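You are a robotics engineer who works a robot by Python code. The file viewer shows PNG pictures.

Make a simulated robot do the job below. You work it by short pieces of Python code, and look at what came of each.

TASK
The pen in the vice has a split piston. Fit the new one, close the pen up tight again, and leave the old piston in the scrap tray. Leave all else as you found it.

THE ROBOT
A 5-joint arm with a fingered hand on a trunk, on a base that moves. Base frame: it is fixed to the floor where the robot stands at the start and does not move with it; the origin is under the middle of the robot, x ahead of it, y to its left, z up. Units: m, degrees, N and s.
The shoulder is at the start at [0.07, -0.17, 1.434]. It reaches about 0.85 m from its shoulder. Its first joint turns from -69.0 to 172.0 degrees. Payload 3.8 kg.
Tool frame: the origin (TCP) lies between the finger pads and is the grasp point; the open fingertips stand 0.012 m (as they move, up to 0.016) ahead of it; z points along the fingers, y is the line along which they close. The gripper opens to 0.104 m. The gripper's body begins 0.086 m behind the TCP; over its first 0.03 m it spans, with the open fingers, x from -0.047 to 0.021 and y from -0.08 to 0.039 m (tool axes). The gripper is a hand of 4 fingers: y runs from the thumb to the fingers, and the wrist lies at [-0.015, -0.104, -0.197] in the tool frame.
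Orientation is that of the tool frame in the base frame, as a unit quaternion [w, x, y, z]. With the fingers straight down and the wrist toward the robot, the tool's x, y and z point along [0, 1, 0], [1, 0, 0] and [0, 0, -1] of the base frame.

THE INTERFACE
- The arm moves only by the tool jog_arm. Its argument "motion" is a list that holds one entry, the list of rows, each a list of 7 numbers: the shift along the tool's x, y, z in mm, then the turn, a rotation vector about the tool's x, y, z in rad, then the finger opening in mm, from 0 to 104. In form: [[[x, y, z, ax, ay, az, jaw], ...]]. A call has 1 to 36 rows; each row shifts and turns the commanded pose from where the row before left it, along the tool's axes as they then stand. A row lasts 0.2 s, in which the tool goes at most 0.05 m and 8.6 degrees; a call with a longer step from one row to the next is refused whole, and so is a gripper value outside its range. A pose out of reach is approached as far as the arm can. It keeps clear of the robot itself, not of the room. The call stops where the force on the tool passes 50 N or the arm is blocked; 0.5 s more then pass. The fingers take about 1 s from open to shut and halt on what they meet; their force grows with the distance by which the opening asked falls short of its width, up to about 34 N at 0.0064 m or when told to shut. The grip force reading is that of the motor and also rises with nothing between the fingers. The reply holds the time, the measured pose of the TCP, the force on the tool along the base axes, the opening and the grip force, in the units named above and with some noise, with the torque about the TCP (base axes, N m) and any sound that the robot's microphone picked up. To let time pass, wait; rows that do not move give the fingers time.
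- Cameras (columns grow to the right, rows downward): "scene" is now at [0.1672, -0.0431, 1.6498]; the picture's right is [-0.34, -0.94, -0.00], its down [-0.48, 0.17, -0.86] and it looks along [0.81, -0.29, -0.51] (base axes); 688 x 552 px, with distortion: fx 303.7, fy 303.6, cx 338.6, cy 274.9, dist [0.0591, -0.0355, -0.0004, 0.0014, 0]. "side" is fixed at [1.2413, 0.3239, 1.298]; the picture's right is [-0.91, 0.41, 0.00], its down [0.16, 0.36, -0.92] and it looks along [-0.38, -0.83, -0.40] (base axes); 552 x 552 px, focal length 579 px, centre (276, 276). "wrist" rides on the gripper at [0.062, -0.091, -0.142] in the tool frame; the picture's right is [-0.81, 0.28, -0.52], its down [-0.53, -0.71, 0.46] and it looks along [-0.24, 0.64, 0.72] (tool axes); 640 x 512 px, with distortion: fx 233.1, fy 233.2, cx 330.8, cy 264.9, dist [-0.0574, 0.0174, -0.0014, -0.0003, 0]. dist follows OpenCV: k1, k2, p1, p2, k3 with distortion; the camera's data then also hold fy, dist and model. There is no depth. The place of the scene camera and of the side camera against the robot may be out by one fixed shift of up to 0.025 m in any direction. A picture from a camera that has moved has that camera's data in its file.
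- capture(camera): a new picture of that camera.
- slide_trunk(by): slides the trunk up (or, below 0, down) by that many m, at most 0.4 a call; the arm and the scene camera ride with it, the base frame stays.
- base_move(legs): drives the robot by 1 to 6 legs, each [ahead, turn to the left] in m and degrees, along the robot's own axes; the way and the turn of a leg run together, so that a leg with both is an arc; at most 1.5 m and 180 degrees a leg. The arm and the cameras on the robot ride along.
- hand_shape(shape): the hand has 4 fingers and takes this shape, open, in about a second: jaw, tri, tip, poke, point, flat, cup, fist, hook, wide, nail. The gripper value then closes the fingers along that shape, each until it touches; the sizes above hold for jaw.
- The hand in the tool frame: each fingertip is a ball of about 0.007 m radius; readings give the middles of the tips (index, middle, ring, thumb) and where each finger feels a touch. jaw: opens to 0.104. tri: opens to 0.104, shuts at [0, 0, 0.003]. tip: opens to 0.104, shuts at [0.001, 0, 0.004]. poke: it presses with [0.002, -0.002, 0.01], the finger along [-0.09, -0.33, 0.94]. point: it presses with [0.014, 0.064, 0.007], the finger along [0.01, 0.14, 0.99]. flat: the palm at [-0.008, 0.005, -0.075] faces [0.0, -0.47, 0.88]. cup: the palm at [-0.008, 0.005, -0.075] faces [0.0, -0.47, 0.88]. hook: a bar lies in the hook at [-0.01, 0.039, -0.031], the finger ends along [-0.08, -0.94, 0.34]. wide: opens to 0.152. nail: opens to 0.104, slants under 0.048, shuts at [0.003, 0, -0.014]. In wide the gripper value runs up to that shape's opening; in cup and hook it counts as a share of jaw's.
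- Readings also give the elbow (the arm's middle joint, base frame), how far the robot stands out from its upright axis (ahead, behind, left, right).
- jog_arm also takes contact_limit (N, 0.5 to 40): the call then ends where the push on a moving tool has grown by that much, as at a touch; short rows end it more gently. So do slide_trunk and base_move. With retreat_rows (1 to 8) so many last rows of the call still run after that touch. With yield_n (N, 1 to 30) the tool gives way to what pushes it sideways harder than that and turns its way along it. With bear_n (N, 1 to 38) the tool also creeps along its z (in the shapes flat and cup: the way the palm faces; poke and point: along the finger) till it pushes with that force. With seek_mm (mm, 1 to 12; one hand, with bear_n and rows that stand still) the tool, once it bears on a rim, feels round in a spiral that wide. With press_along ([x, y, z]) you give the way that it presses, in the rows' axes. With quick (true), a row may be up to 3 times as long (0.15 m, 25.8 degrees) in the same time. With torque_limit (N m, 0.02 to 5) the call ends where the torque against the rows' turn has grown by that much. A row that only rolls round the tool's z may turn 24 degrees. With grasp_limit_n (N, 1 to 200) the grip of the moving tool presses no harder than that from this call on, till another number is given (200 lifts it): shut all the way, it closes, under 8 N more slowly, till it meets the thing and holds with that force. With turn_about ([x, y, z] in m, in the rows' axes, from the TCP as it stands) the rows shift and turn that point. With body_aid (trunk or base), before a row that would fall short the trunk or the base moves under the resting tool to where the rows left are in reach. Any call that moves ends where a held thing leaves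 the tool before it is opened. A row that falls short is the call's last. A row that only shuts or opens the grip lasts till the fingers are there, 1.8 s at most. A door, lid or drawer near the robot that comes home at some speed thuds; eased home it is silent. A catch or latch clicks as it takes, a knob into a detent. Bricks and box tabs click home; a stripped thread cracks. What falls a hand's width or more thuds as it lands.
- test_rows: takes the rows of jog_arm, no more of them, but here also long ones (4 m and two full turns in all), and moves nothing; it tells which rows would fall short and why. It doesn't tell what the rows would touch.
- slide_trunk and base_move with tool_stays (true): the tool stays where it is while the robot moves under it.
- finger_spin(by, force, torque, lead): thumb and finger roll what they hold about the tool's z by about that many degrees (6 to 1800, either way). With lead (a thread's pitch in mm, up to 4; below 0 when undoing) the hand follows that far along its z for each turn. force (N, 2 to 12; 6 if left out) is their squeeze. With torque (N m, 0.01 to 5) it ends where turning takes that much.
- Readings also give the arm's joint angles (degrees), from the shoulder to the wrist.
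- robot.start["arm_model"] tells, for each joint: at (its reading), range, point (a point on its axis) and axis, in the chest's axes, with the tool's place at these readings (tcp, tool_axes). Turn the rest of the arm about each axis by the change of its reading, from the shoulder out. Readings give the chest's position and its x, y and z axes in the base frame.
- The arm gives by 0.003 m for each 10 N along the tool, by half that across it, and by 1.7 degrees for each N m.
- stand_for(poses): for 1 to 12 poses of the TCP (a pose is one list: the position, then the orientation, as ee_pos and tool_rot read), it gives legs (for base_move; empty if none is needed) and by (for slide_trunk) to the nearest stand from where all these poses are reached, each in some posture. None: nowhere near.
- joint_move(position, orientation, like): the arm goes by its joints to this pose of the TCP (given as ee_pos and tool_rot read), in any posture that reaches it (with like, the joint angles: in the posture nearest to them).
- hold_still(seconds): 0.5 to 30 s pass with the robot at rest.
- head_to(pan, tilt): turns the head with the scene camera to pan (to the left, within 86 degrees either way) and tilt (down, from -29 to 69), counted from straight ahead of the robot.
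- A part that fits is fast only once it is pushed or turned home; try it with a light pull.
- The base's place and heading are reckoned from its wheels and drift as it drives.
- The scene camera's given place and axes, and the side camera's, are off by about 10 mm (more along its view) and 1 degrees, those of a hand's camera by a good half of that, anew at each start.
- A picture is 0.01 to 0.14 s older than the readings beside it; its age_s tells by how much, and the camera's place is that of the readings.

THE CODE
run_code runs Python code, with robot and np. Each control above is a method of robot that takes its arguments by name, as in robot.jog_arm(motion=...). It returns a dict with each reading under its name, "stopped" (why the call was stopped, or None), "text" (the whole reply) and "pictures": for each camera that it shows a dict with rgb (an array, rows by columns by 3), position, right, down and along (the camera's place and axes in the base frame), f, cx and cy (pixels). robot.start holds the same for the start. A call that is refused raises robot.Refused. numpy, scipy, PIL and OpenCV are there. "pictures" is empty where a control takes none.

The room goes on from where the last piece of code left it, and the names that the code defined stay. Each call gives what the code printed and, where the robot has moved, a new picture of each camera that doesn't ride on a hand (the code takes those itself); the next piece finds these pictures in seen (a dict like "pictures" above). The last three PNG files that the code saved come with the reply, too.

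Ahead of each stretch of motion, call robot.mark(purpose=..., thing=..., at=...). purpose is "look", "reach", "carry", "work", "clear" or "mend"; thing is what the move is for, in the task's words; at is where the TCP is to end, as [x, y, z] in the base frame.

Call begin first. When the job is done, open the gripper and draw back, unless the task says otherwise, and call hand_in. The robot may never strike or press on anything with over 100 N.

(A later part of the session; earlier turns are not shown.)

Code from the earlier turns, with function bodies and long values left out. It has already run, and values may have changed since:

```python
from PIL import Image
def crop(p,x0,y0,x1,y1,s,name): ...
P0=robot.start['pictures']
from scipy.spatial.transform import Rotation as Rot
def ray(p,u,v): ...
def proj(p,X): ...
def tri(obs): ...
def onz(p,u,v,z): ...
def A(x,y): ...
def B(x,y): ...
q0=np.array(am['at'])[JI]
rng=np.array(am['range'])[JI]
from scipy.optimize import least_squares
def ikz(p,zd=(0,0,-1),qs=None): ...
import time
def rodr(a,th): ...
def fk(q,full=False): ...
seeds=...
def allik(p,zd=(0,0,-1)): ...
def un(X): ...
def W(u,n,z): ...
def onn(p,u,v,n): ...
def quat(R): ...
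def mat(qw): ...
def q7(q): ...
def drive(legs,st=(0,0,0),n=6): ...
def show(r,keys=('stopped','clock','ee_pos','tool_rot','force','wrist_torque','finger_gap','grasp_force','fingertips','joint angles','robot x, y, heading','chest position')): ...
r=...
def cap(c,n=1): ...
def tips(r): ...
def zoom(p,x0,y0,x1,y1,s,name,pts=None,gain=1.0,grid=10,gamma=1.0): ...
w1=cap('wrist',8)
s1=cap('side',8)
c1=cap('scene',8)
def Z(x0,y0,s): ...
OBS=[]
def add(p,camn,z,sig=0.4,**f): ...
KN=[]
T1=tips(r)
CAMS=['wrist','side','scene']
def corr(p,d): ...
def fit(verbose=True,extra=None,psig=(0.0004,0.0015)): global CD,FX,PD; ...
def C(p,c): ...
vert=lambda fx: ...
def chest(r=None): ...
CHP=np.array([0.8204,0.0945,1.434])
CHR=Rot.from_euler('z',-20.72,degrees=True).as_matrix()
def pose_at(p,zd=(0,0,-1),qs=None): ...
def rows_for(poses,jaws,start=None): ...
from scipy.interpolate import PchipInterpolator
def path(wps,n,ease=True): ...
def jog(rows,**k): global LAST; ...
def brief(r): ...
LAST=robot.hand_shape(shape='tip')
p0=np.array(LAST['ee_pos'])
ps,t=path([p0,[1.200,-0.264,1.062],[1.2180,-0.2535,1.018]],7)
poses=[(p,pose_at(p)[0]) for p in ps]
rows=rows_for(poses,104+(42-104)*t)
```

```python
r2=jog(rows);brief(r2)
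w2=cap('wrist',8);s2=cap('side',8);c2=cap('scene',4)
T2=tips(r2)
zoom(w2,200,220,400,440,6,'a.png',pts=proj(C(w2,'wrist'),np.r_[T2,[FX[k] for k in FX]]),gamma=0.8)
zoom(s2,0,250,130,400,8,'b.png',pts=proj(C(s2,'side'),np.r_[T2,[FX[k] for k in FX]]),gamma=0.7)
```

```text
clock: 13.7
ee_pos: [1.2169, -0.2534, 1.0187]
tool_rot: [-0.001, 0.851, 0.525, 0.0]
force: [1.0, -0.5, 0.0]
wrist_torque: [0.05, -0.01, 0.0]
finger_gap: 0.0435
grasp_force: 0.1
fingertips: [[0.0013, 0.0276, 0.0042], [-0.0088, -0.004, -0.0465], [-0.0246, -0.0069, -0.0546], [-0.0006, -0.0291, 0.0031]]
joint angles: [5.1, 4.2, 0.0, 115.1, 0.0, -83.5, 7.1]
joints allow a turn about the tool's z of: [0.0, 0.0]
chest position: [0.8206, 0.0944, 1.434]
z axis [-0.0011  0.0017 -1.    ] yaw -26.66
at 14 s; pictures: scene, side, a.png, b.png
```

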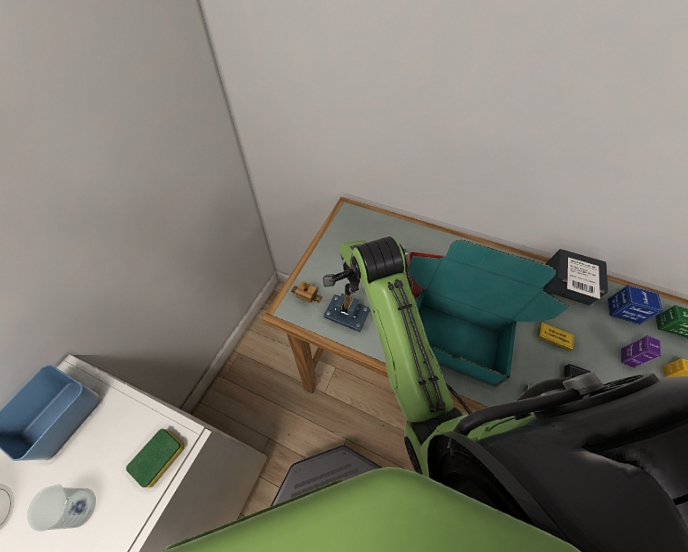

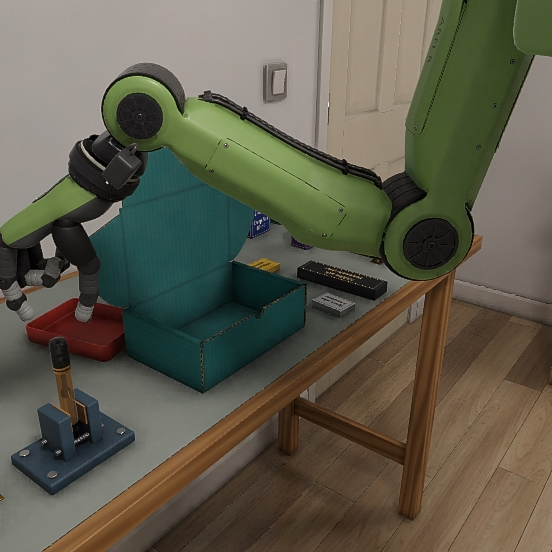

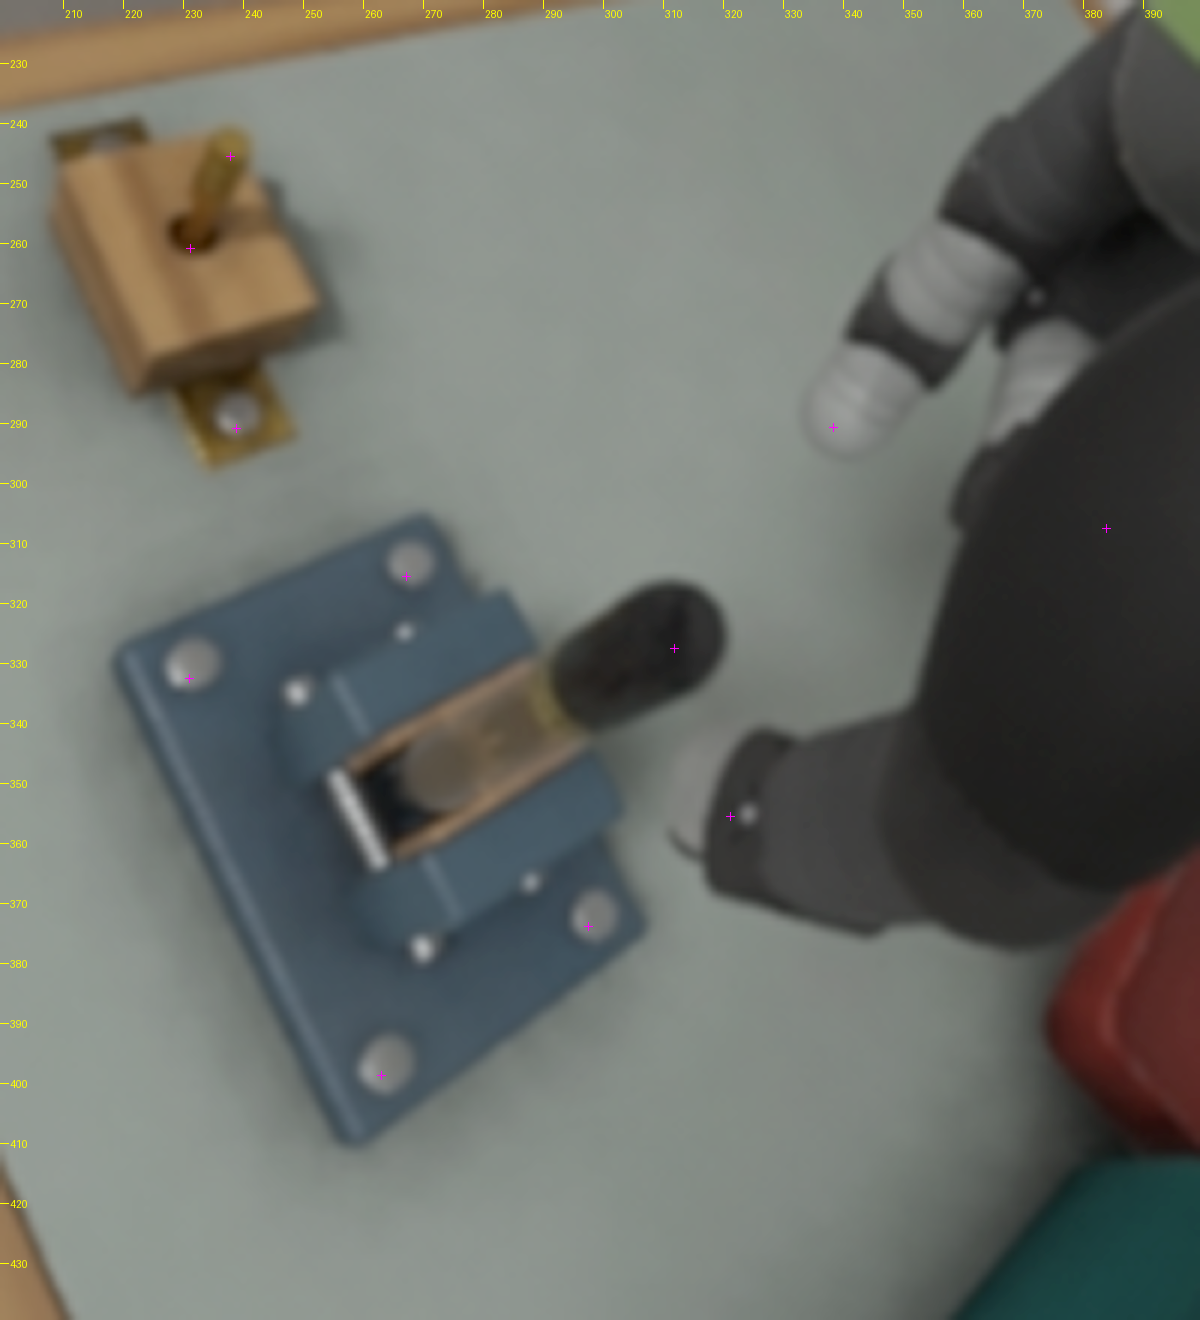

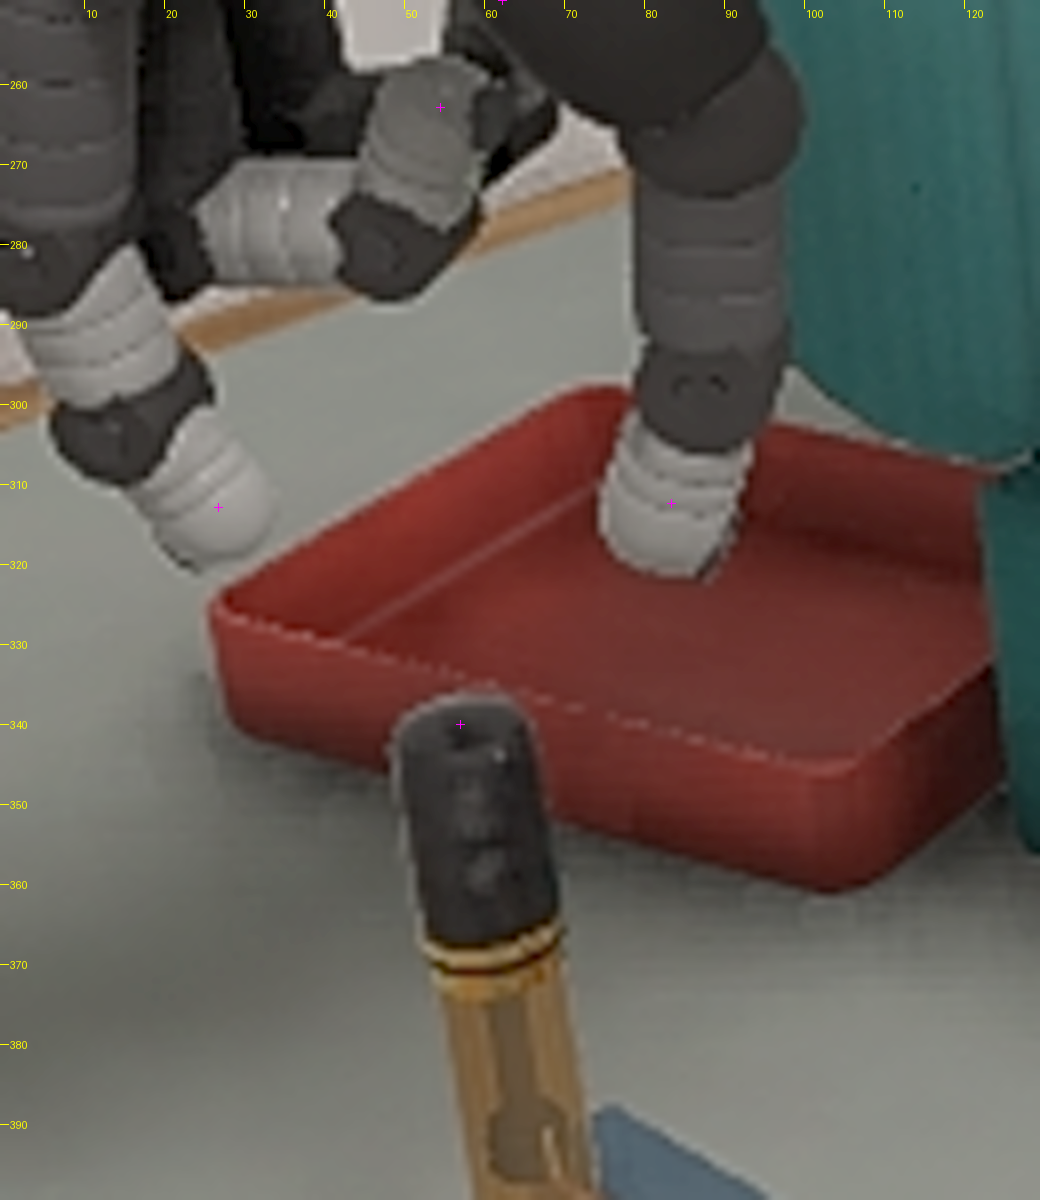

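```python
print(w2['r'])
def intool(p,r):
    R=mat(r['tool_rot']);return R.T@(p['position']-np.array(r['ee_pos'])),R.T@p['along'],R.T@p['right']
print(intool(P0['wrist'],robot.start));print(intool(w1,r));print(intool(w2,r2))
for i in range(5):
    p=cap('wrist');print(p['position'],p['along'],p['right'])
```

```text
{'stopped': None, 'text': 'taken', 'taken': ''}
(array([ 0.0611, -0.0911, -0.1411]), array([-0.243 ,  0.644 ,  0.7253]), array([-0.811 ,  0.2753, -0.5162]))
(array([ 0.0626, -0.0919, -0.1415]), array([-0.2451,  0.6436,  0.7251]), array([-0.8098,  0.2753, -0.518 ]))
(array([ 0.0636, -0.0912, -0.1436]), array([-0.2447,  0.6461,  0.7229]), array([-0.8118,  0.2711, -0.5172]))
[ 1.1641 -0.1559  1.1625] [ 0.4669 -0.5074 -0.7243] [-0.1214 -0.848   0.5159]
[ 1.1641 -0.1559  1.1625] [ 0.4669 -0.5074 -0.7243] [-0.1214 -0.848   0.5159]
[ 1.1641 -0.1559  1.1625] [ 0.4669 -0.5074 -0.7243] [-0.1214 -0.848   0.5159]
[ 1.1641 -0.1559  1.1625] [ 0.4669 -0.5074 -0.7243] [-0.1214 -0.848   0.5159]
[ 1.1641 -0.1559  1.1625] [ 0.4669 -0.5074 -0.7243] [-0.1214 -0.848   0.5159]
at 14 s; pictures: none, as the robot has not moved
```

```python
for i in range(2):
    LAST=robot.hold_still(seconds=0.5);p=cap('wrist')
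    print(LAST['ee_pos'],LAST['tool_rot'],LAST['joint angles'],LAST['chest position'],LAST['fingertips'],LAST['force'])
    print(p['position'],p['along'],p['right'],intool(p,LAST))
```

```text
[1.2171, -0.2533, 1.0187] [-0.001, 0.851, 0.525, 0.001] [5.1, 4.2, 0.0, 115.1, 0.0, -83.5, 7.1] [0.8207, 0.0944, 1.434] [[0.0013, 0.0276, 0.0042], [-0.0088, -0.004, -0.0465], [-0.0246, -0.0069, -0.0546], [-0.0006, -0.0291, 0.0031]] [-0.9, -0.1, -0.1]
[ 1.1643 -0.1558  1.1626] [ 0.467  -0.5073 -0.7243] [-0.1214 -0.8481  0.5157] (array([ 0.0638, -0.091 , -0.1437]), array([-0.2458,  0.6454,  0.7232]), array([-0.811 ,  0.2717, -0.5181]))
[1.217, -0.2535, 1.0186] [-0.001, 0.851, 0.525, 0.0] [5.1, 4.2, 0.0, 115.1, 0.0, -83.5, 7.1] [0.8207, 0.0944, 1.434] [[0.0013, 0.0276, 0.0042], [-0.0088, -0.004, -0.0465], [-0.0246, -0.0069, -0.0546], [-0.0006, -0.0291, 0.0031]] [0.3, -0.1, -0.9]
[ 1.1643 -0.156   1.1625] [ 0.4667 -0.5075 -0.7243] [-0.1215 -0.848   0.5159] (array([ 0.0636, -0.0911, -0.1437]), array([-0.2449,  0.646 ,  0.7229]), array([-0.8118,  0.271 , -0.5172]))
at 15 s; pictures: scene, side
```

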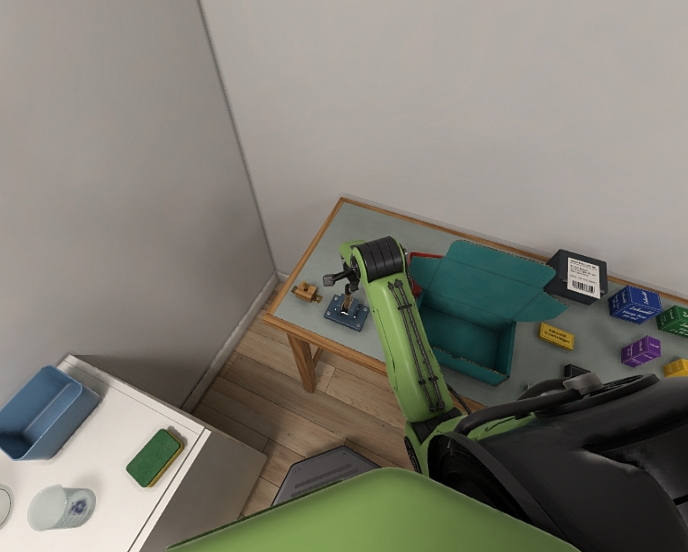

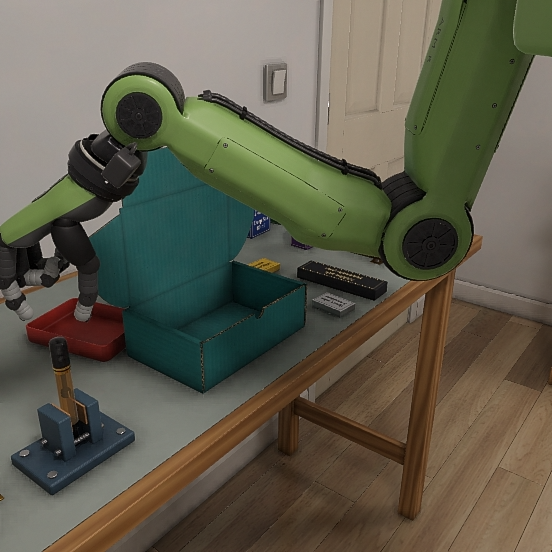

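```python
Mp=np.array([0.062,-0.091,-0.142])
MR=np.stack([[-0.811,0.2745,-0.517],[-0.532,-0.714,0.455],[-0.244,0.6445,0.7245]],1);u_,_,vt_=np.linalg.svd(MR);MR=u_@vt_
def by_tcp(p,r):
    R=mat(r['tool_rot']);p.setdefault('given',{k:p[k] for k in ('position','right','down','along')})
    p['position']=np.array(r['ee_pos'])+R@Mp;p['right'],p['down'],p['along']=(R@MR).T;p['r']=r
def by_cam(p): p.update(p['given'])
def tips_cam(p,r):
    Rc=np.stack([p['right'],p['down'],p['along']],1);R=Rc@MR.T
    return p['position']+(np.array(r['fingertips'])-Mp)@R.T
r1=r
add(w2,'wrist',Z(200,220,6),sFL=(193,662),sBL=(411,563),sFR=(387,1064),sBR=(594,914),tab=(237,413),hole=(193,233))
add(w2,'wrist',Z(200,220,6),0.8,captop=(680,627),ptop=(231,144))
def setup(mode):
    global KN
    for p,rr in ((w1,r1),(w2,r2)):
        by_tcp(p,rr)
        if mode=='cam': by_cam(p)
    T1=tips_cam(w1,r1);T2=tips_cam(w2,r2);KN=[]
    for X,uv,sg in [(T1[0],(344.3,259.2),.8),(T1[1],(358.7,268.6),.8),(T1[2],(374.6,275.7),.8),(T1[3],(307,399),1.5)]: KN.append((w1,'wrist',X,*uv,sg))
    for X,uv,sg in [(T1[0],(38,225.3),1),(T1[3],(143.7,234.3),1),(T1[2],(56.5,213.5),1.2)]: KN.append((s1,'side',X,*uv,sg))
    KN.append((c1,'scene',T1[3],*Z(270,240,8)(876,420),1.0))
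    KN.append((w2,'wrist',T2[0],*Z(200,220,6)(847,412),0.6))
    KN.append((w2,'wrist',T2[3],*Z(200,220,6)(724,792),1.5))
    KN.append((s2,'side',T2[0],*Z(0,250,8)(215,505),0.8))
    KN.append((s2,'side',T2[3],*Z(0,250,8)(665,512),0.8))
for mode in ('cam','tcp'):
    print('====',mode);setup(mode);fit(extra=vert);print([ (d[:3]*1000).round(2) for d in PD.values()])
    print(np.mean([FX[k] for k in ('sFL','sBL','sFR','sBR')],0))
```

```text
==== cam
wrist [-1.3983 -3.2528  1.5598] [0.5415 0.0372 0.2972]
side [-1.6644  1.3505 25.4222] [-0.6502  0.5822 -0.1693]
scene [10.0683  4.7106 -1.6513] [-0.4775  0.1728  0.1683]
boxB [ 1.0558 -0.2977  0.8426] +- [1.8 2.6 3.9]
boxT [ 1.0549 -0.2975  0.9177] +- [1.6 2.5 3. ]
captop [ 1.2192 -0.2506  0.9863] +- [0.8 1.4 1.5]
hole [ 1.3409 -0.1985  0.8696] +- [4.1 1.7 6.8]
ptop [ 1.341  -0.1985  0.9082] +- [4.2 1.7 6.2]
sBL [ 1.2703 -0.2526  0.8585] +- [1.5 1.7 2.7]
sBR [ 1.1931 -0.2927  0.8585] +- [1.2 2.  2.7]
sFL [ 1.2464 -0.207   0.8585] +- [1.3 1.5 2.7]
sFR [ 1.169  -0.2469  0.8585] +- [1.1 1.7 2.7]
tab [ 1.3072 -0.2149  0.8486] +- [3.7 2.  7.7]
rms 0.5096969193289824
[array([ 0.01, -0.25, -0.03]), array([-0.15,  0.48,  0.03])]
[ 1.2197 -0.2498  0.8585]
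==== tcp
wrist [-1.9381 -3.6324  1.6896] [ 0.4009  0.1699 -0.1419]
side [-0.0152  3.6613 24.9762] [-0.3339  0.4665 -0.4612]
scene [ 7.92    2.1075 -2.6007] [-0.6998  0.4239 -0.2879]
boxB [ 1.0539 -0.3005  0.842 ] +- [1.7 2.4 3.6]
boxT [ 1.0532 -0.3002  0.9171] +- [1.6 2.3 2.8]
captop [ 1.2186 -0.2523  0.985 ] +- [0.7 1.3 1.5]
hole [ 1.341  -0.2002  0.8646] +- [3.9 1.7 6.9]
ptop [ 1.3412 -0.2001  0.9038] +- [4.  1.7 6.2]
sBL [ 1.2692 -0.2545  0.8564] +- [1.2 1.6 2.5]
sBR [ 1.192  -0.2953  0.8564] +- [1.  1.8 2.5]
sFL [ 1.245  -0.2088  0.8564] +- [1.  1.4 2.5]
sFR [ 1.1676 -0.2495  0.8564] +- [1.  1.6 2.5]
tab [ 1.3065 -0.2168  0.8448] +- [3.5 1.9 7.7]
rms 0.42789708061035775
[array([0.04, 0.05, 0.  ]), array([-0.13,  0.05, -0.01])]
[ 1.2184 -0.252   0.8564]
at 15 s; pictures: none, as the robot has not moved
```

```python
PEN=np.array([1.2186,-0.2523])
def tcp_for(xy,z,off=(0.0004,-0.0006)):
    p=np.array([*xy,z]);R,q=pose_at(p);p=p-R@np.array([*off,0]);return p
p0=np.array(LAST['ee_pos']);pg=tcp_for(PEN,0.9765)
ps,t=path([p0,[*pg[:2],1.0],pg],6)
rows=rows_for([(p,pose_at(p)[0]) for p in ps],42+(28-42)*t)
print(pg);print(robot.test_rows(motion=[rows])['text'])
r3=jog(rows,contact_limit=5);brief(r3)
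def wcap(n=6):
    p=cap('wrist',n);by_tcp(p,LAST);return p
w3=wcap();s3=cap('side',8);T3=tips(r3)
ax=np.array([[*PEN,z] for z in (0.985,0.973,0.954)])
zoom(w3,240,240,380,400,8,'a.png',pts=proj(C(w3,'wrist'),np.r_[T3,ax,[FX[k] for k in FX]]),gamma=0.7)
zoom(s3,10,300,110,410,10,'b.png',pts=proj(C(s3,'side'),np.r_[T3,ax]),gamma=0.7)
```

```text
[ 1.219  -0.2529  0.9765]
every row is in reach
fingertips at the last pose, as now bent (base frame): [[1.245, -0.263, 0.972], [1.212, -0.258, 1.023], [1.202, -0.271, 1.031], [1.194, -0.239, 0.973]]
clock: 17.1
ee_pos: [1.2188, -0.2522, 0.9761]
tool_rot: [-0.002, 0.851, 0.525, 0.002]
force: [0.1, -0.7, -0.3]
wrist_torque: [0.01, 0.02, 0.01]
finger_gap: 0.0295
grasp_force: 0.1
fingertips: [[0.001, 0.0198, 0.0031], [-0.0088, -0.004, -0.0465], [-0.0246, -0.0069, -0.0546], [-0.0001, -0.0214, 0.0026]]
joint angles: [2.9, 3.8, 0.0, 108.6, 0.0, -74.8, 7.1]
joints allow a turn about the tool's z of: [0.0, 0.0]
chest position: [0.8207, 0.0944, 1.434]
z axis [ 0.0013  0.0055 -1.    ] yaw -26.66
at 17 s; pictures: scene, side, a.png, b.png
```

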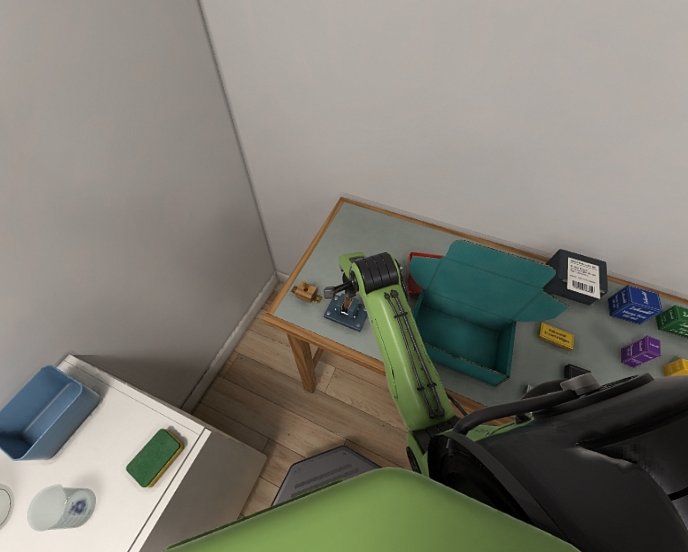

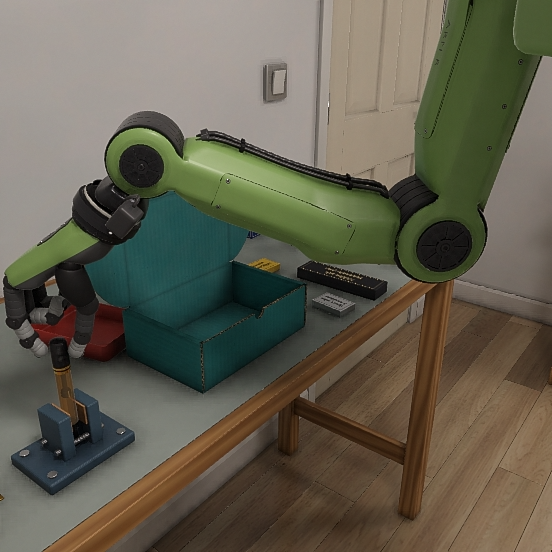

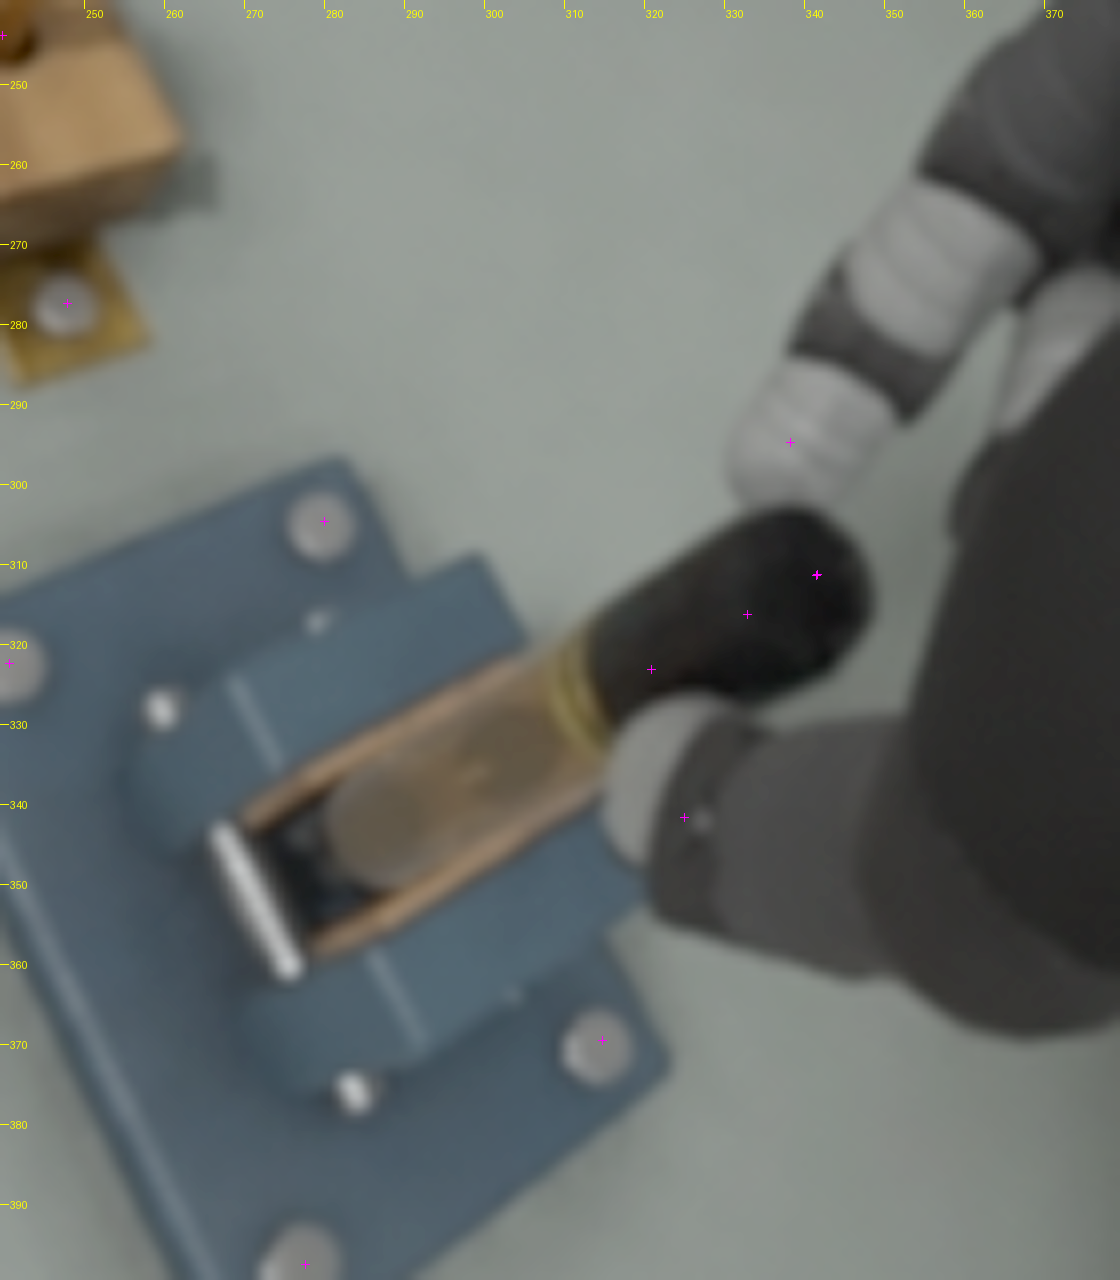

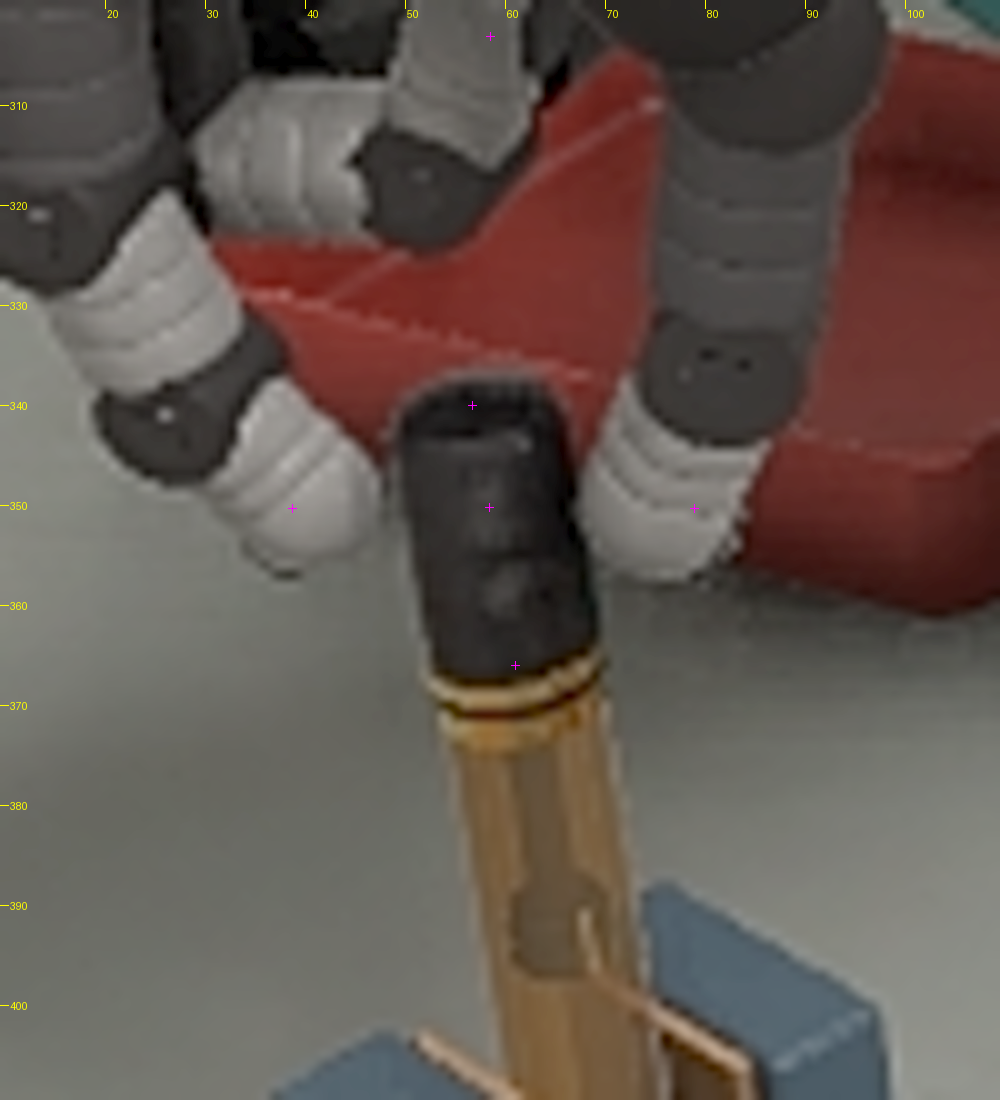

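```python
robot.mark(purpose='work',thing="pen's end cap",at=[1.2188,-0.2525,0.978])
LAST=r4=robot.finger_spin(by=-360,force=9,lead=-1.5);brief(r4)
w4=wcap();s4=cap('side',8);T4=tips(r4)
I1=zoom(s3,30,320,90,410,10,None,gamma=0.7);I2=zoom(s4,30,320,90,410,10,None,pts=proj(C(s4,'side'),T4),gamma=0.7)
def hcat(ims,name):
    I=Image.new('RGB',(sum(i.width for i in ims),max(i.height for i in ims)));x=0
    for i in ims: I.paste(i,(x,0));x+=i.width
    I.save(name)
hcat([I1,I2],'b.png')
zoom(w4,270,270,370,370,10,'a.png',pts=proj(C(w4,'wrist'),np.r_[T4,ax]),gamma=0.7)
```

```text
clock: 20.2
ee_pos: [1.2184, -0.2537, 0.9765]
tool_rot: [-0.001, 0.851, 0.525, 0.002]
force: [0.5, -0.3, 0.0]
mean force: [0.34, -0.46, 0.19]
wrist_torque: [-0.01, -0.03, 0.0]
finger_gap: 0.0125
grasp_force: 4.0
fingertips: [[0.0012, 0.0117, 0.0049], [-0.0077, -0.0023, -0.0555], [-0.0254, -0.0049, -0.0629], [-0.0002, -0.0154, 0.003]]
touch: [[0.0011, 0.0069, 0.004], -, -, [0.0002, -0.0112, 0.0025]]
joint angles: [3.0, 4.0, 0.0, 108.6, 0.0, -74.8, 7.2]
chest position: [0.8208, 0.0943, 1.434]
fingers rolled: 0.0
strokes: 0
stopped: the wrist has no room to roll
z axis [ 0.0024  0.0038 -1.    ] yaw -26.66
at 20 s; pictures: scene, side, b.png, a.png
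```

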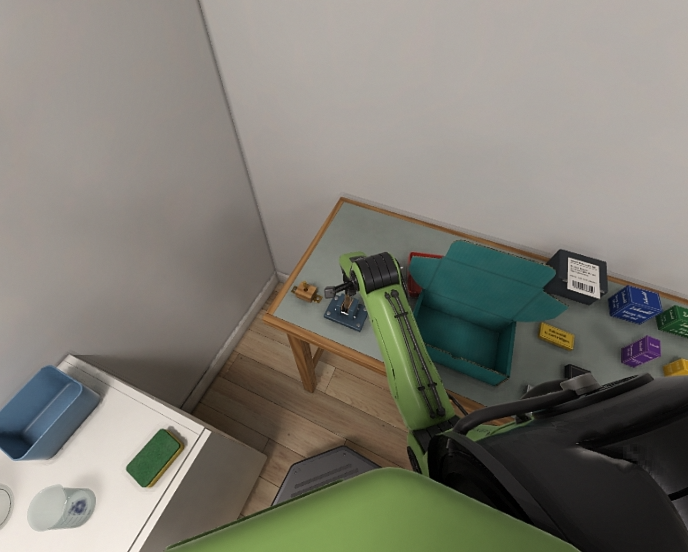

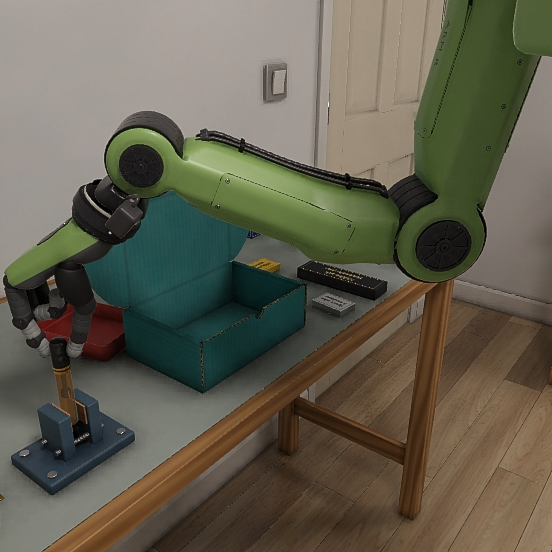

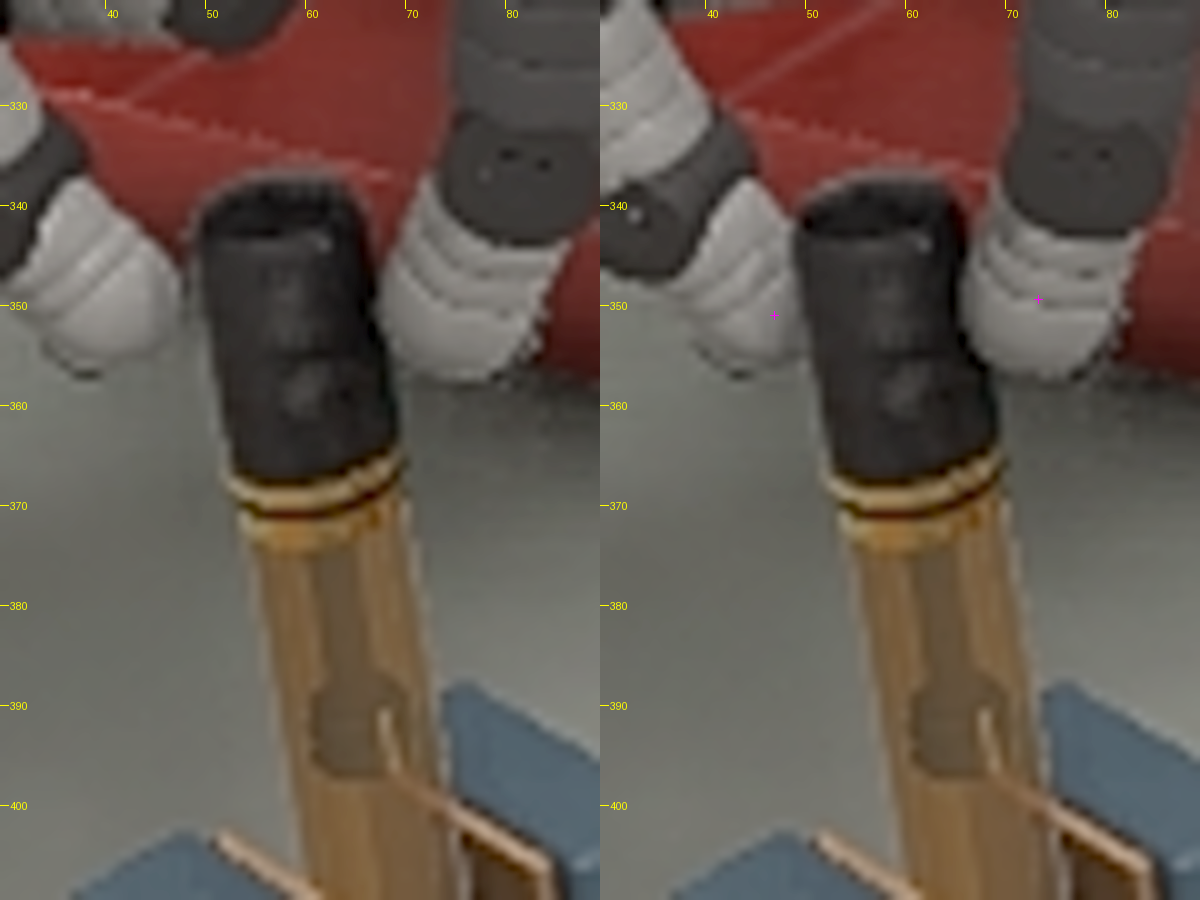

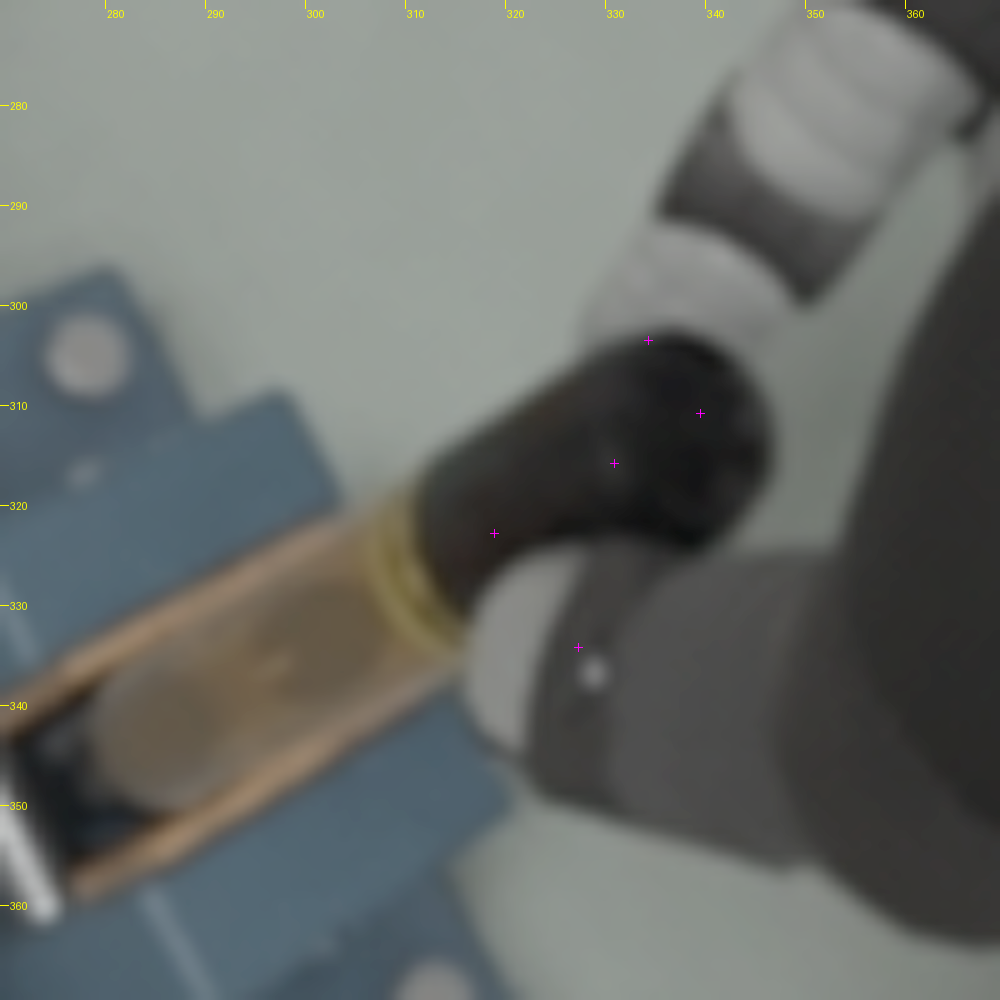

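```python
print(r4['text'])
def Ryaw(y):
    y=np.radians(y);return np.array([[-np.sin(y),np.cos(y),0],[np.cos(y),np.sin(y),0],[0,0,-1.]]).T
def ik6(xy,yaw,x0):
    Rt=Ryaw(yaw)
    def f(q):
        P,R=fk(q);return np.r_[(P[:2]-xy)*5,Rot.from_matrix(Rt.T@R).as_rotvec()]
    s=least_squares(f,np.clip(x0,rng[:,0]+1e-3,rng[:,1]-1e-3),bounds=(rng[:,0],rng[:,1]),x_scale=50)
    return s.x,np.linalg.norm(s.fun),fk(s.x)[0][2]
def curve(xy,qs,y0=0,step=10):
    q,e,z=ik6(xy,y0,qs)
    if e>1e-3: return {}
    out={y0:(q,z)}
    for sg in (1,-1):
        qq=q
        for k in range(1,20):
            q2,e,z=ik6(xy,y0+sg*step*k,qq)
            if e>1e-3 or np.abs(q2-qq).max()>35: break
            out[y0+sg*step*k]=(q2,z);qq=q2
    return dict(sorted(out.items()))
t=time.time()
for xy in [(0.42,-0.46),(0.35,-0.45),(0.35,-0.55),(0.45,-0.55),(0.5,-0.45),(0.42,-0.38),(0.3,-0.6),(0.25,-0.5),(0.5,-0.55)]:
    c=curve(np.array(xy),q0);print(xy,' '.join(f'{k}:{v[1]:.3f}' for k,v in c.items()))
print(time.time()-t)
for k,v in curve(np.array((0.42,-0.46)),q0).items(): print(k,v[0].round(0),round(v[1],3))
```

```text
clock: 20.2
ee_pos: [1.2184, -0.2537, 0.9765]
tool_rot: [-0.001, 0.851, 0.525, 0.002]
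force: [0.5, -0.3, 0.0]
mean force: [0.34, -0.46, 0.19]
wrist_torque: [-0.01, -0.03, 0.0]
finger_gap: 0.0125
grasp_force: 4.0
shape: tip
fingertips: [[0.0012, 0.0117, 0.0049], [-0.0077, -0.0023, -0.0555], [-0.0254, -0.0049, -0.0629], [-0.0002, -0.0154, 0.003]]
touch: [[0.0011, 0.0069, 0.004], -, -, [0.0002, -0.0112, 0.0025]]
joint angles: [3.0, 4.0, 0.0, 108.6, 0.0, -74.8, 7.2]
elbow: [0.8585, -0.1296, 1.0995]
trunk travel left (down, up): [-0.886, 0.054]
robot x, y, heading: [0.8211, 0.0923, -20.6]
stands out: [0.54, 0.272, 0.309, 0.309]
chest position: [0.8208, 0.0943, 1.434]
chest axes: [[0.9353, -0.3539, -0.0001], [0.3539, 0.9353, 0.0002], [0.0, -0.0003, 1.0]]
head pan, tilt: [-17.9, 55.0]
fingers rolled: 0.0
strokes: 0
stopped: the wrist has no room to roll
(0.42, -0.46) -20:-0.411 -10:-0.406 0:-0.405 10:-0.401 20:-0.395 30:-0.386 40:-0.374 50:-0.360 60:-0.346 70:-0.332 80:-0.320 90:-0.313 100:-0.313
(0.35, -0.45) -30:-0.436 -20:-0.443 -10:-0.451 0:-0.455 10:-0.454 20:-0.450 30:-0.443 40:-0.435 50:-0.425 60:-0.416 70:-0.407 80:-0.401
(0.35, -0.55) -40:-0.455 -30:-0.454 -20:-0.457 -10:-0.456 0:-0.452 10:-0.443 20:-0.432 30:-0.417 40:-0.402 50:-0.385 60:-0.369 70:-0.355 80:-0.344
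(0.45, -0.55) -30:-0.412 -20:-0.394 -10:-0.383 0:-0.372 10:-0.358 20:-0.340 30:-0.319 40:-0.292 50:-0.259 60:-0.218 70:-0.150
(0.5, -0.45) -20:-0.390 -10:-0.363 0:-0.346 10:-0.331 20:-0.316 30:-0.297 40:-0.274 50:-0.244 60:-0.205 70:-0.140
(0.42, -0.38) -20:-0.399 -10:-0.386 0:-0.384 10:-0.384 20:-0.384 30:-0.380 40:-0.373 50:-0.365 60:-0.354 70:-0.343 80:-0.333 90:-0.326 100:-0.325 110:-0.331
(0.3, -0.6) -40:-0.477 -30:-0.483 -20:-0.483 -10:-0.478 0:-0.468 10:-0.455 20:-0.439 30:-0.421 40:-0.402 50:-0.382 60:-0.364 70:-0.348
(0.25, -0.5) -30:-0.565 -20:-0.552 -10:-0.542 0:-0.532 10:-0.520 20:-0.509 30:-0.497 40:-0.485 50:-0.473
(0.5, -0.55) -20:-0.367 -10:-0.345 0:-0.325 10:-0.302 20:-0.275 30:-0.238 40:-0.181
2.063491106033325
-20 [-59. 111. 106. -29. 128.] -0.411
-10 [-55. 106. 104. -20. 114.] -0.406
0 [-53. 103. 101. -11. 103.] -0.405
10 [-52. 102.  98.  -1.  95.] -0.401
20 [-52. 103.  94.   8.  87.] -0.395
30 [-52. 105.  90.  18.  81.] -0.386
40 [-53. 107.  86.  27.  75.] -0.374
50 [-53. 110.  83.  37.  69.] -0.36
60 [-54. 113.  79.  45.  63.] -0.346
70 [-56. 116.  75.  54.  57.] -0.332
80 [-58. 120.  72.  61.  51.] -0.32
90 [-60. 123.  68.  68.  43.] -0.313
100 [-64. 127.  64.  73.  36.] -0.313
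at 20 s; pictures: none, as the robot has not moved
```

```python
p0=np.array(LAST['ee_pos']);tgt=CHP+CHR@np.array([0.42,-0.38,-0.45])
ps,t=path([p0,tgt],8,False)
poses=[(p,pose_at(p)[0]) for p in ps]
Rl,ql=pose_at(tgt);y0=np.degrees(np.arctan2(*(CHR.T@Rl)[1::-1,1]));print(y0,ql)
for sg in (1,-1):
    rows=rows_for(poses,[30]*8)+[[0,0,0,0,0,-sg*np.radians(2),30]]*14
    print(robot.test_rows(motion=[rows])['text'])
    qq=ql;o=[]
    for k in range(1,15):
        qq,e,z=ik6(np.array([0.42,-0.38]),y0+sg*2*k,qq);o.append((8+k,round(z+0.45,3),round(e,3)))
    print([(a,float(b),float(c)) for a,b,c in o])
```

```text
-51.917410974937255 [ -7.029   32.3579 112.6863 -84.9101  62.0025]
every row is in reach
fingertips at the last pose, as now bent (base frame): [[1.089, -0.416, 0.981], [1.072, -0.412, 1.041], [1.059, -0.422, 1.048], [1.068, -0.397, 0.982]]
[(9, -0.012, 0.0), (10, -0.024, 0.0), (11, -0.037, 0.0), (12, -0.051, 0.0), (13, -0.066, 0.0), (14, -0.081, 0.0), (15, -0.099, 0.0), (16, -0.119, 0.0), (17, -0.141, 0.0), (18, -0.168, 0.0), (19, -0.201, 0.0), (20, -0.246, 0.0), (21, -0.287, 0.009), (22, -0.286, 0.026)]
every row is in reach
fingertips at the last pose, as now bent (base frame): [[1.079, -0.42, 0.981], [1.073, -0.404, 1.041], [1.056, -0.398, 1.048], [1.083, -0.393, 0.982]]
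[(9, 0.012, 0.0), (10, 0.024, 0.0), (11, 0.035, 0.0), (12, 0.047, 0.0), (13, 0.06, 0.0), (14, 0.072, 0.0), (15, 0.086, 0.0), (16, 0.1, 0.0), (17, 0.105, 0.007), (18, 0.101, 0.019), (19, 0.097, 0.031), (20, 0.092, 0.043), (21, 0.087, 0.054), (22, 0.083, 0.065)]
at 20 s; pictures: scene, side
```

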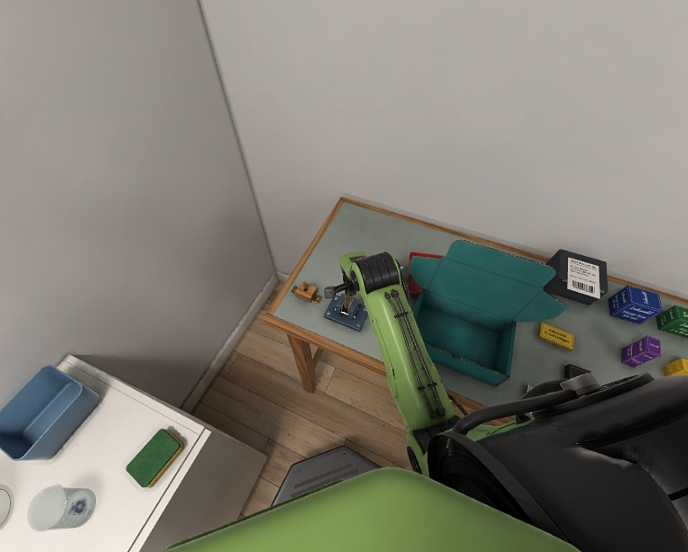

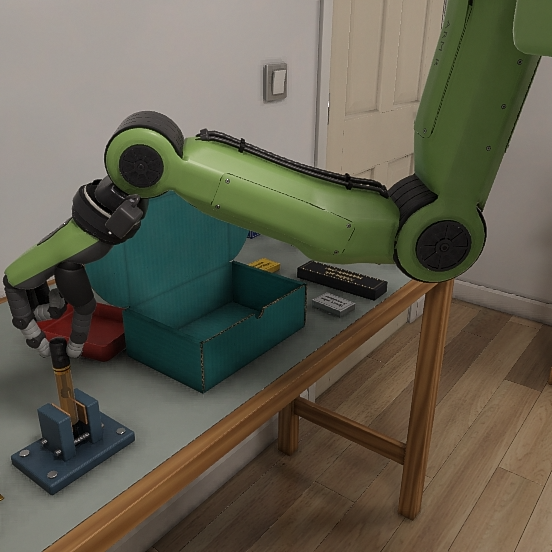

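```python
t=time.time()
CUR={}
for x in (0.32,0.35,0.38,0.41,0.44):
    for y in (-0.36,-0.40,-0.44,-0.48,-0.52):
        c=curve(np.array((x,y)),q0,20,5)
        if not c: print(x,y,'none');continue
        CUR[x,y]=c
        ks=[k for k in c if (c[k][0]>rng[:,0]+2).all() and (c[k][0]<rng[:,1]-2).all()]
        s=f'{x} {y} '
        for win in (0.04,0.06,0.09):
            best=(0,)
            for i in range(len(ks)):
                for j in range(i+1,len(ks)):
                    if ks[j]-ks[i]!=5*(j-i): break
                    zz=[c[k][1] for k in ks[i:j+1]]
                    if max(zz)-min(zz)<=win and ks[j]-ks[i]>best[0]: best=(ks[j]-ks[i],ks[i],ks[j],round(float(max(zz)+min(zz))/2,3))
            s+=f' | {best}'
        print(s, c[20][0].round(0))
print(time.time()-t)
```

```text
0.32 -0.36  | (90, -15, 75, -0.435) | (105, -30, 75, -0.423) | (105, -30, 75, -0.423) [-55.  87. 116. -14.  70.]
0.32 -0.4  | (95, -25, 70, -0.449) | (105, -35, 70, -0.443) | (105, -35, 70, -0.443) [-56.  86. 108.  -6.  69.]
0.32 -0.44  | (95, -35, 60, -0.458) | (100, -35, 65, -0.456) | (100, -35, 65, -0.456) [-56.  86. 100.   2.  69.]
0.32 -0.48  | (85, -40, 45, -0.464) | (105, -40, 65, -0.454) | (105, -40, 65, -0.454) [-56.  86.  92.  10.  70.]
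0.32 -0.52  | (75, -40, 35, -0.464) | (90, -40, 50, -0.454) | (105, -40, 65, -0.445) [-55.  87.  83.  18.  71.]
0.35 -0.36  | (115, -25, 90, -0.412) | (115, -25, 90, -0.412) | (115, -25, 90, -0.412) [-54.  94. 116. -14.  77.]
0.35 -0.4  | (110, -30, 80, -0.425) | (110, -30, 80, -0.425) | (110, -30, 80, -0.425) [-54.  92. 108.  -6.  76.]
0.35 -0.44  | (95, -30, 65, -0.433) | (105, -30, 75, -0.43) | (105, -30, 75, -0.43) [-54.  91. 100.   2.  75.]
0.35 -0.48  | (85, -35, 50, -0.439) | (100, -35, 65, -0.431) | (110, -35, 75, -0.426) [-55.  91.  92.  10.  75.]
0.35 -0.52  | (70, -35, 35, -0.442) | (85, -35, 50, -0.431) | (105, -35, 70, -0.419) [-54.  91.  84.  18.  75.]
0.38 -0.36  | (120, -20, 100, -0.39) | (120, -20, 100, -0.39) | (120, -20, 100, -0.39) [-52. 100. 115. -13.  84.]
0.38 -0.4  | (100, -25, 75, -0.402) | (120, -25, 95, -0.399) | (120, -25, 95, -0.399) [-53.  98. 107.  -5.  82.]
0.38 -0.44  | (90, -30, 60, -0.412) | (115, -30, 85, -0.402) | (115, -30, 85, -0.402) [-53.  97.  99.   3.  80.]
0.38 -0.48  | (75, -30, 45, -0.418) | (90, -30, 60, -0.409) | (115, -30, 85, -0.397) [-53.  96.  91.  11.  80.]
0.38 -0.52  | (65, -30, 35, -0.419) | (75, -30, 45, -0.411) | (95, -30, 65, -0.396) [-53.  96.  83.  19.  80.]
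0.41 -0.36  | (90, -15, 75, -0.366) | (125, -15, 110, -0.36) | (130, -20, 110, -0.365) [-51. 107. 114. -11.  91.]
0.41 -0.4  | (80, -20, 60, -0.384) | (120, -15, 105, -0.369) | (125, -20, 105, -0.371) [-52. 104. 106.  -4.  88.]
0.41 -0.44  | (70, -25, 45, -0.399) | (85, -25, 60, -0.39) | (120, -25, 95, -0.375) [-52. 102.  98.   4.  86.]
0.41 -0.48  | (60, -25, 35, -0.403) | (75, -25, 50, -0.393) | (95, -25, 70, -0.378) [-52. 101.  90.  12.  85.]
0.41 -0.52  | (50, -30, 20, -0.411) | (65, -30, 35, -0.4) | (80, -30, 50, -0.386) [-52. 101.  82.  20.  85.]
0.44 -0.36  | (60, -10, 50, -0.356) | (75, -15, 60, -0.355) | (120, -5, 115, -0.326) [-49. 113. 112.  -9.  98.]
0.44 -0.4  | (60, -15, 45, -0.37) | (75, -15, 60, -0.361) | (115, -5, 110, -0.336) [-50. 110. 104.  -2.  94.]
0.44 -0.44  | (50, -20, 30, -0.386) | (65, -20, 45, -0.376) | (85, -20, 65, -0.361) [-51. 108.  97.   6.  92.]
0.44 -0.48  | (45, -25, 20, -0.394) | (60, -25, 35, -0.384) | (75, -25, 50, -0.371) [-51. 106.  89.  14.  90.]
0.44 -0.52  | (40, -25, 15, -0.391) | (50, -25, 25, -0.384) | (65, -25, 40, -0.37) [-51. 106.  80.  22.  90.]
9.799121379852295
at 20 s; pictures: none, as the robot has not moved
```

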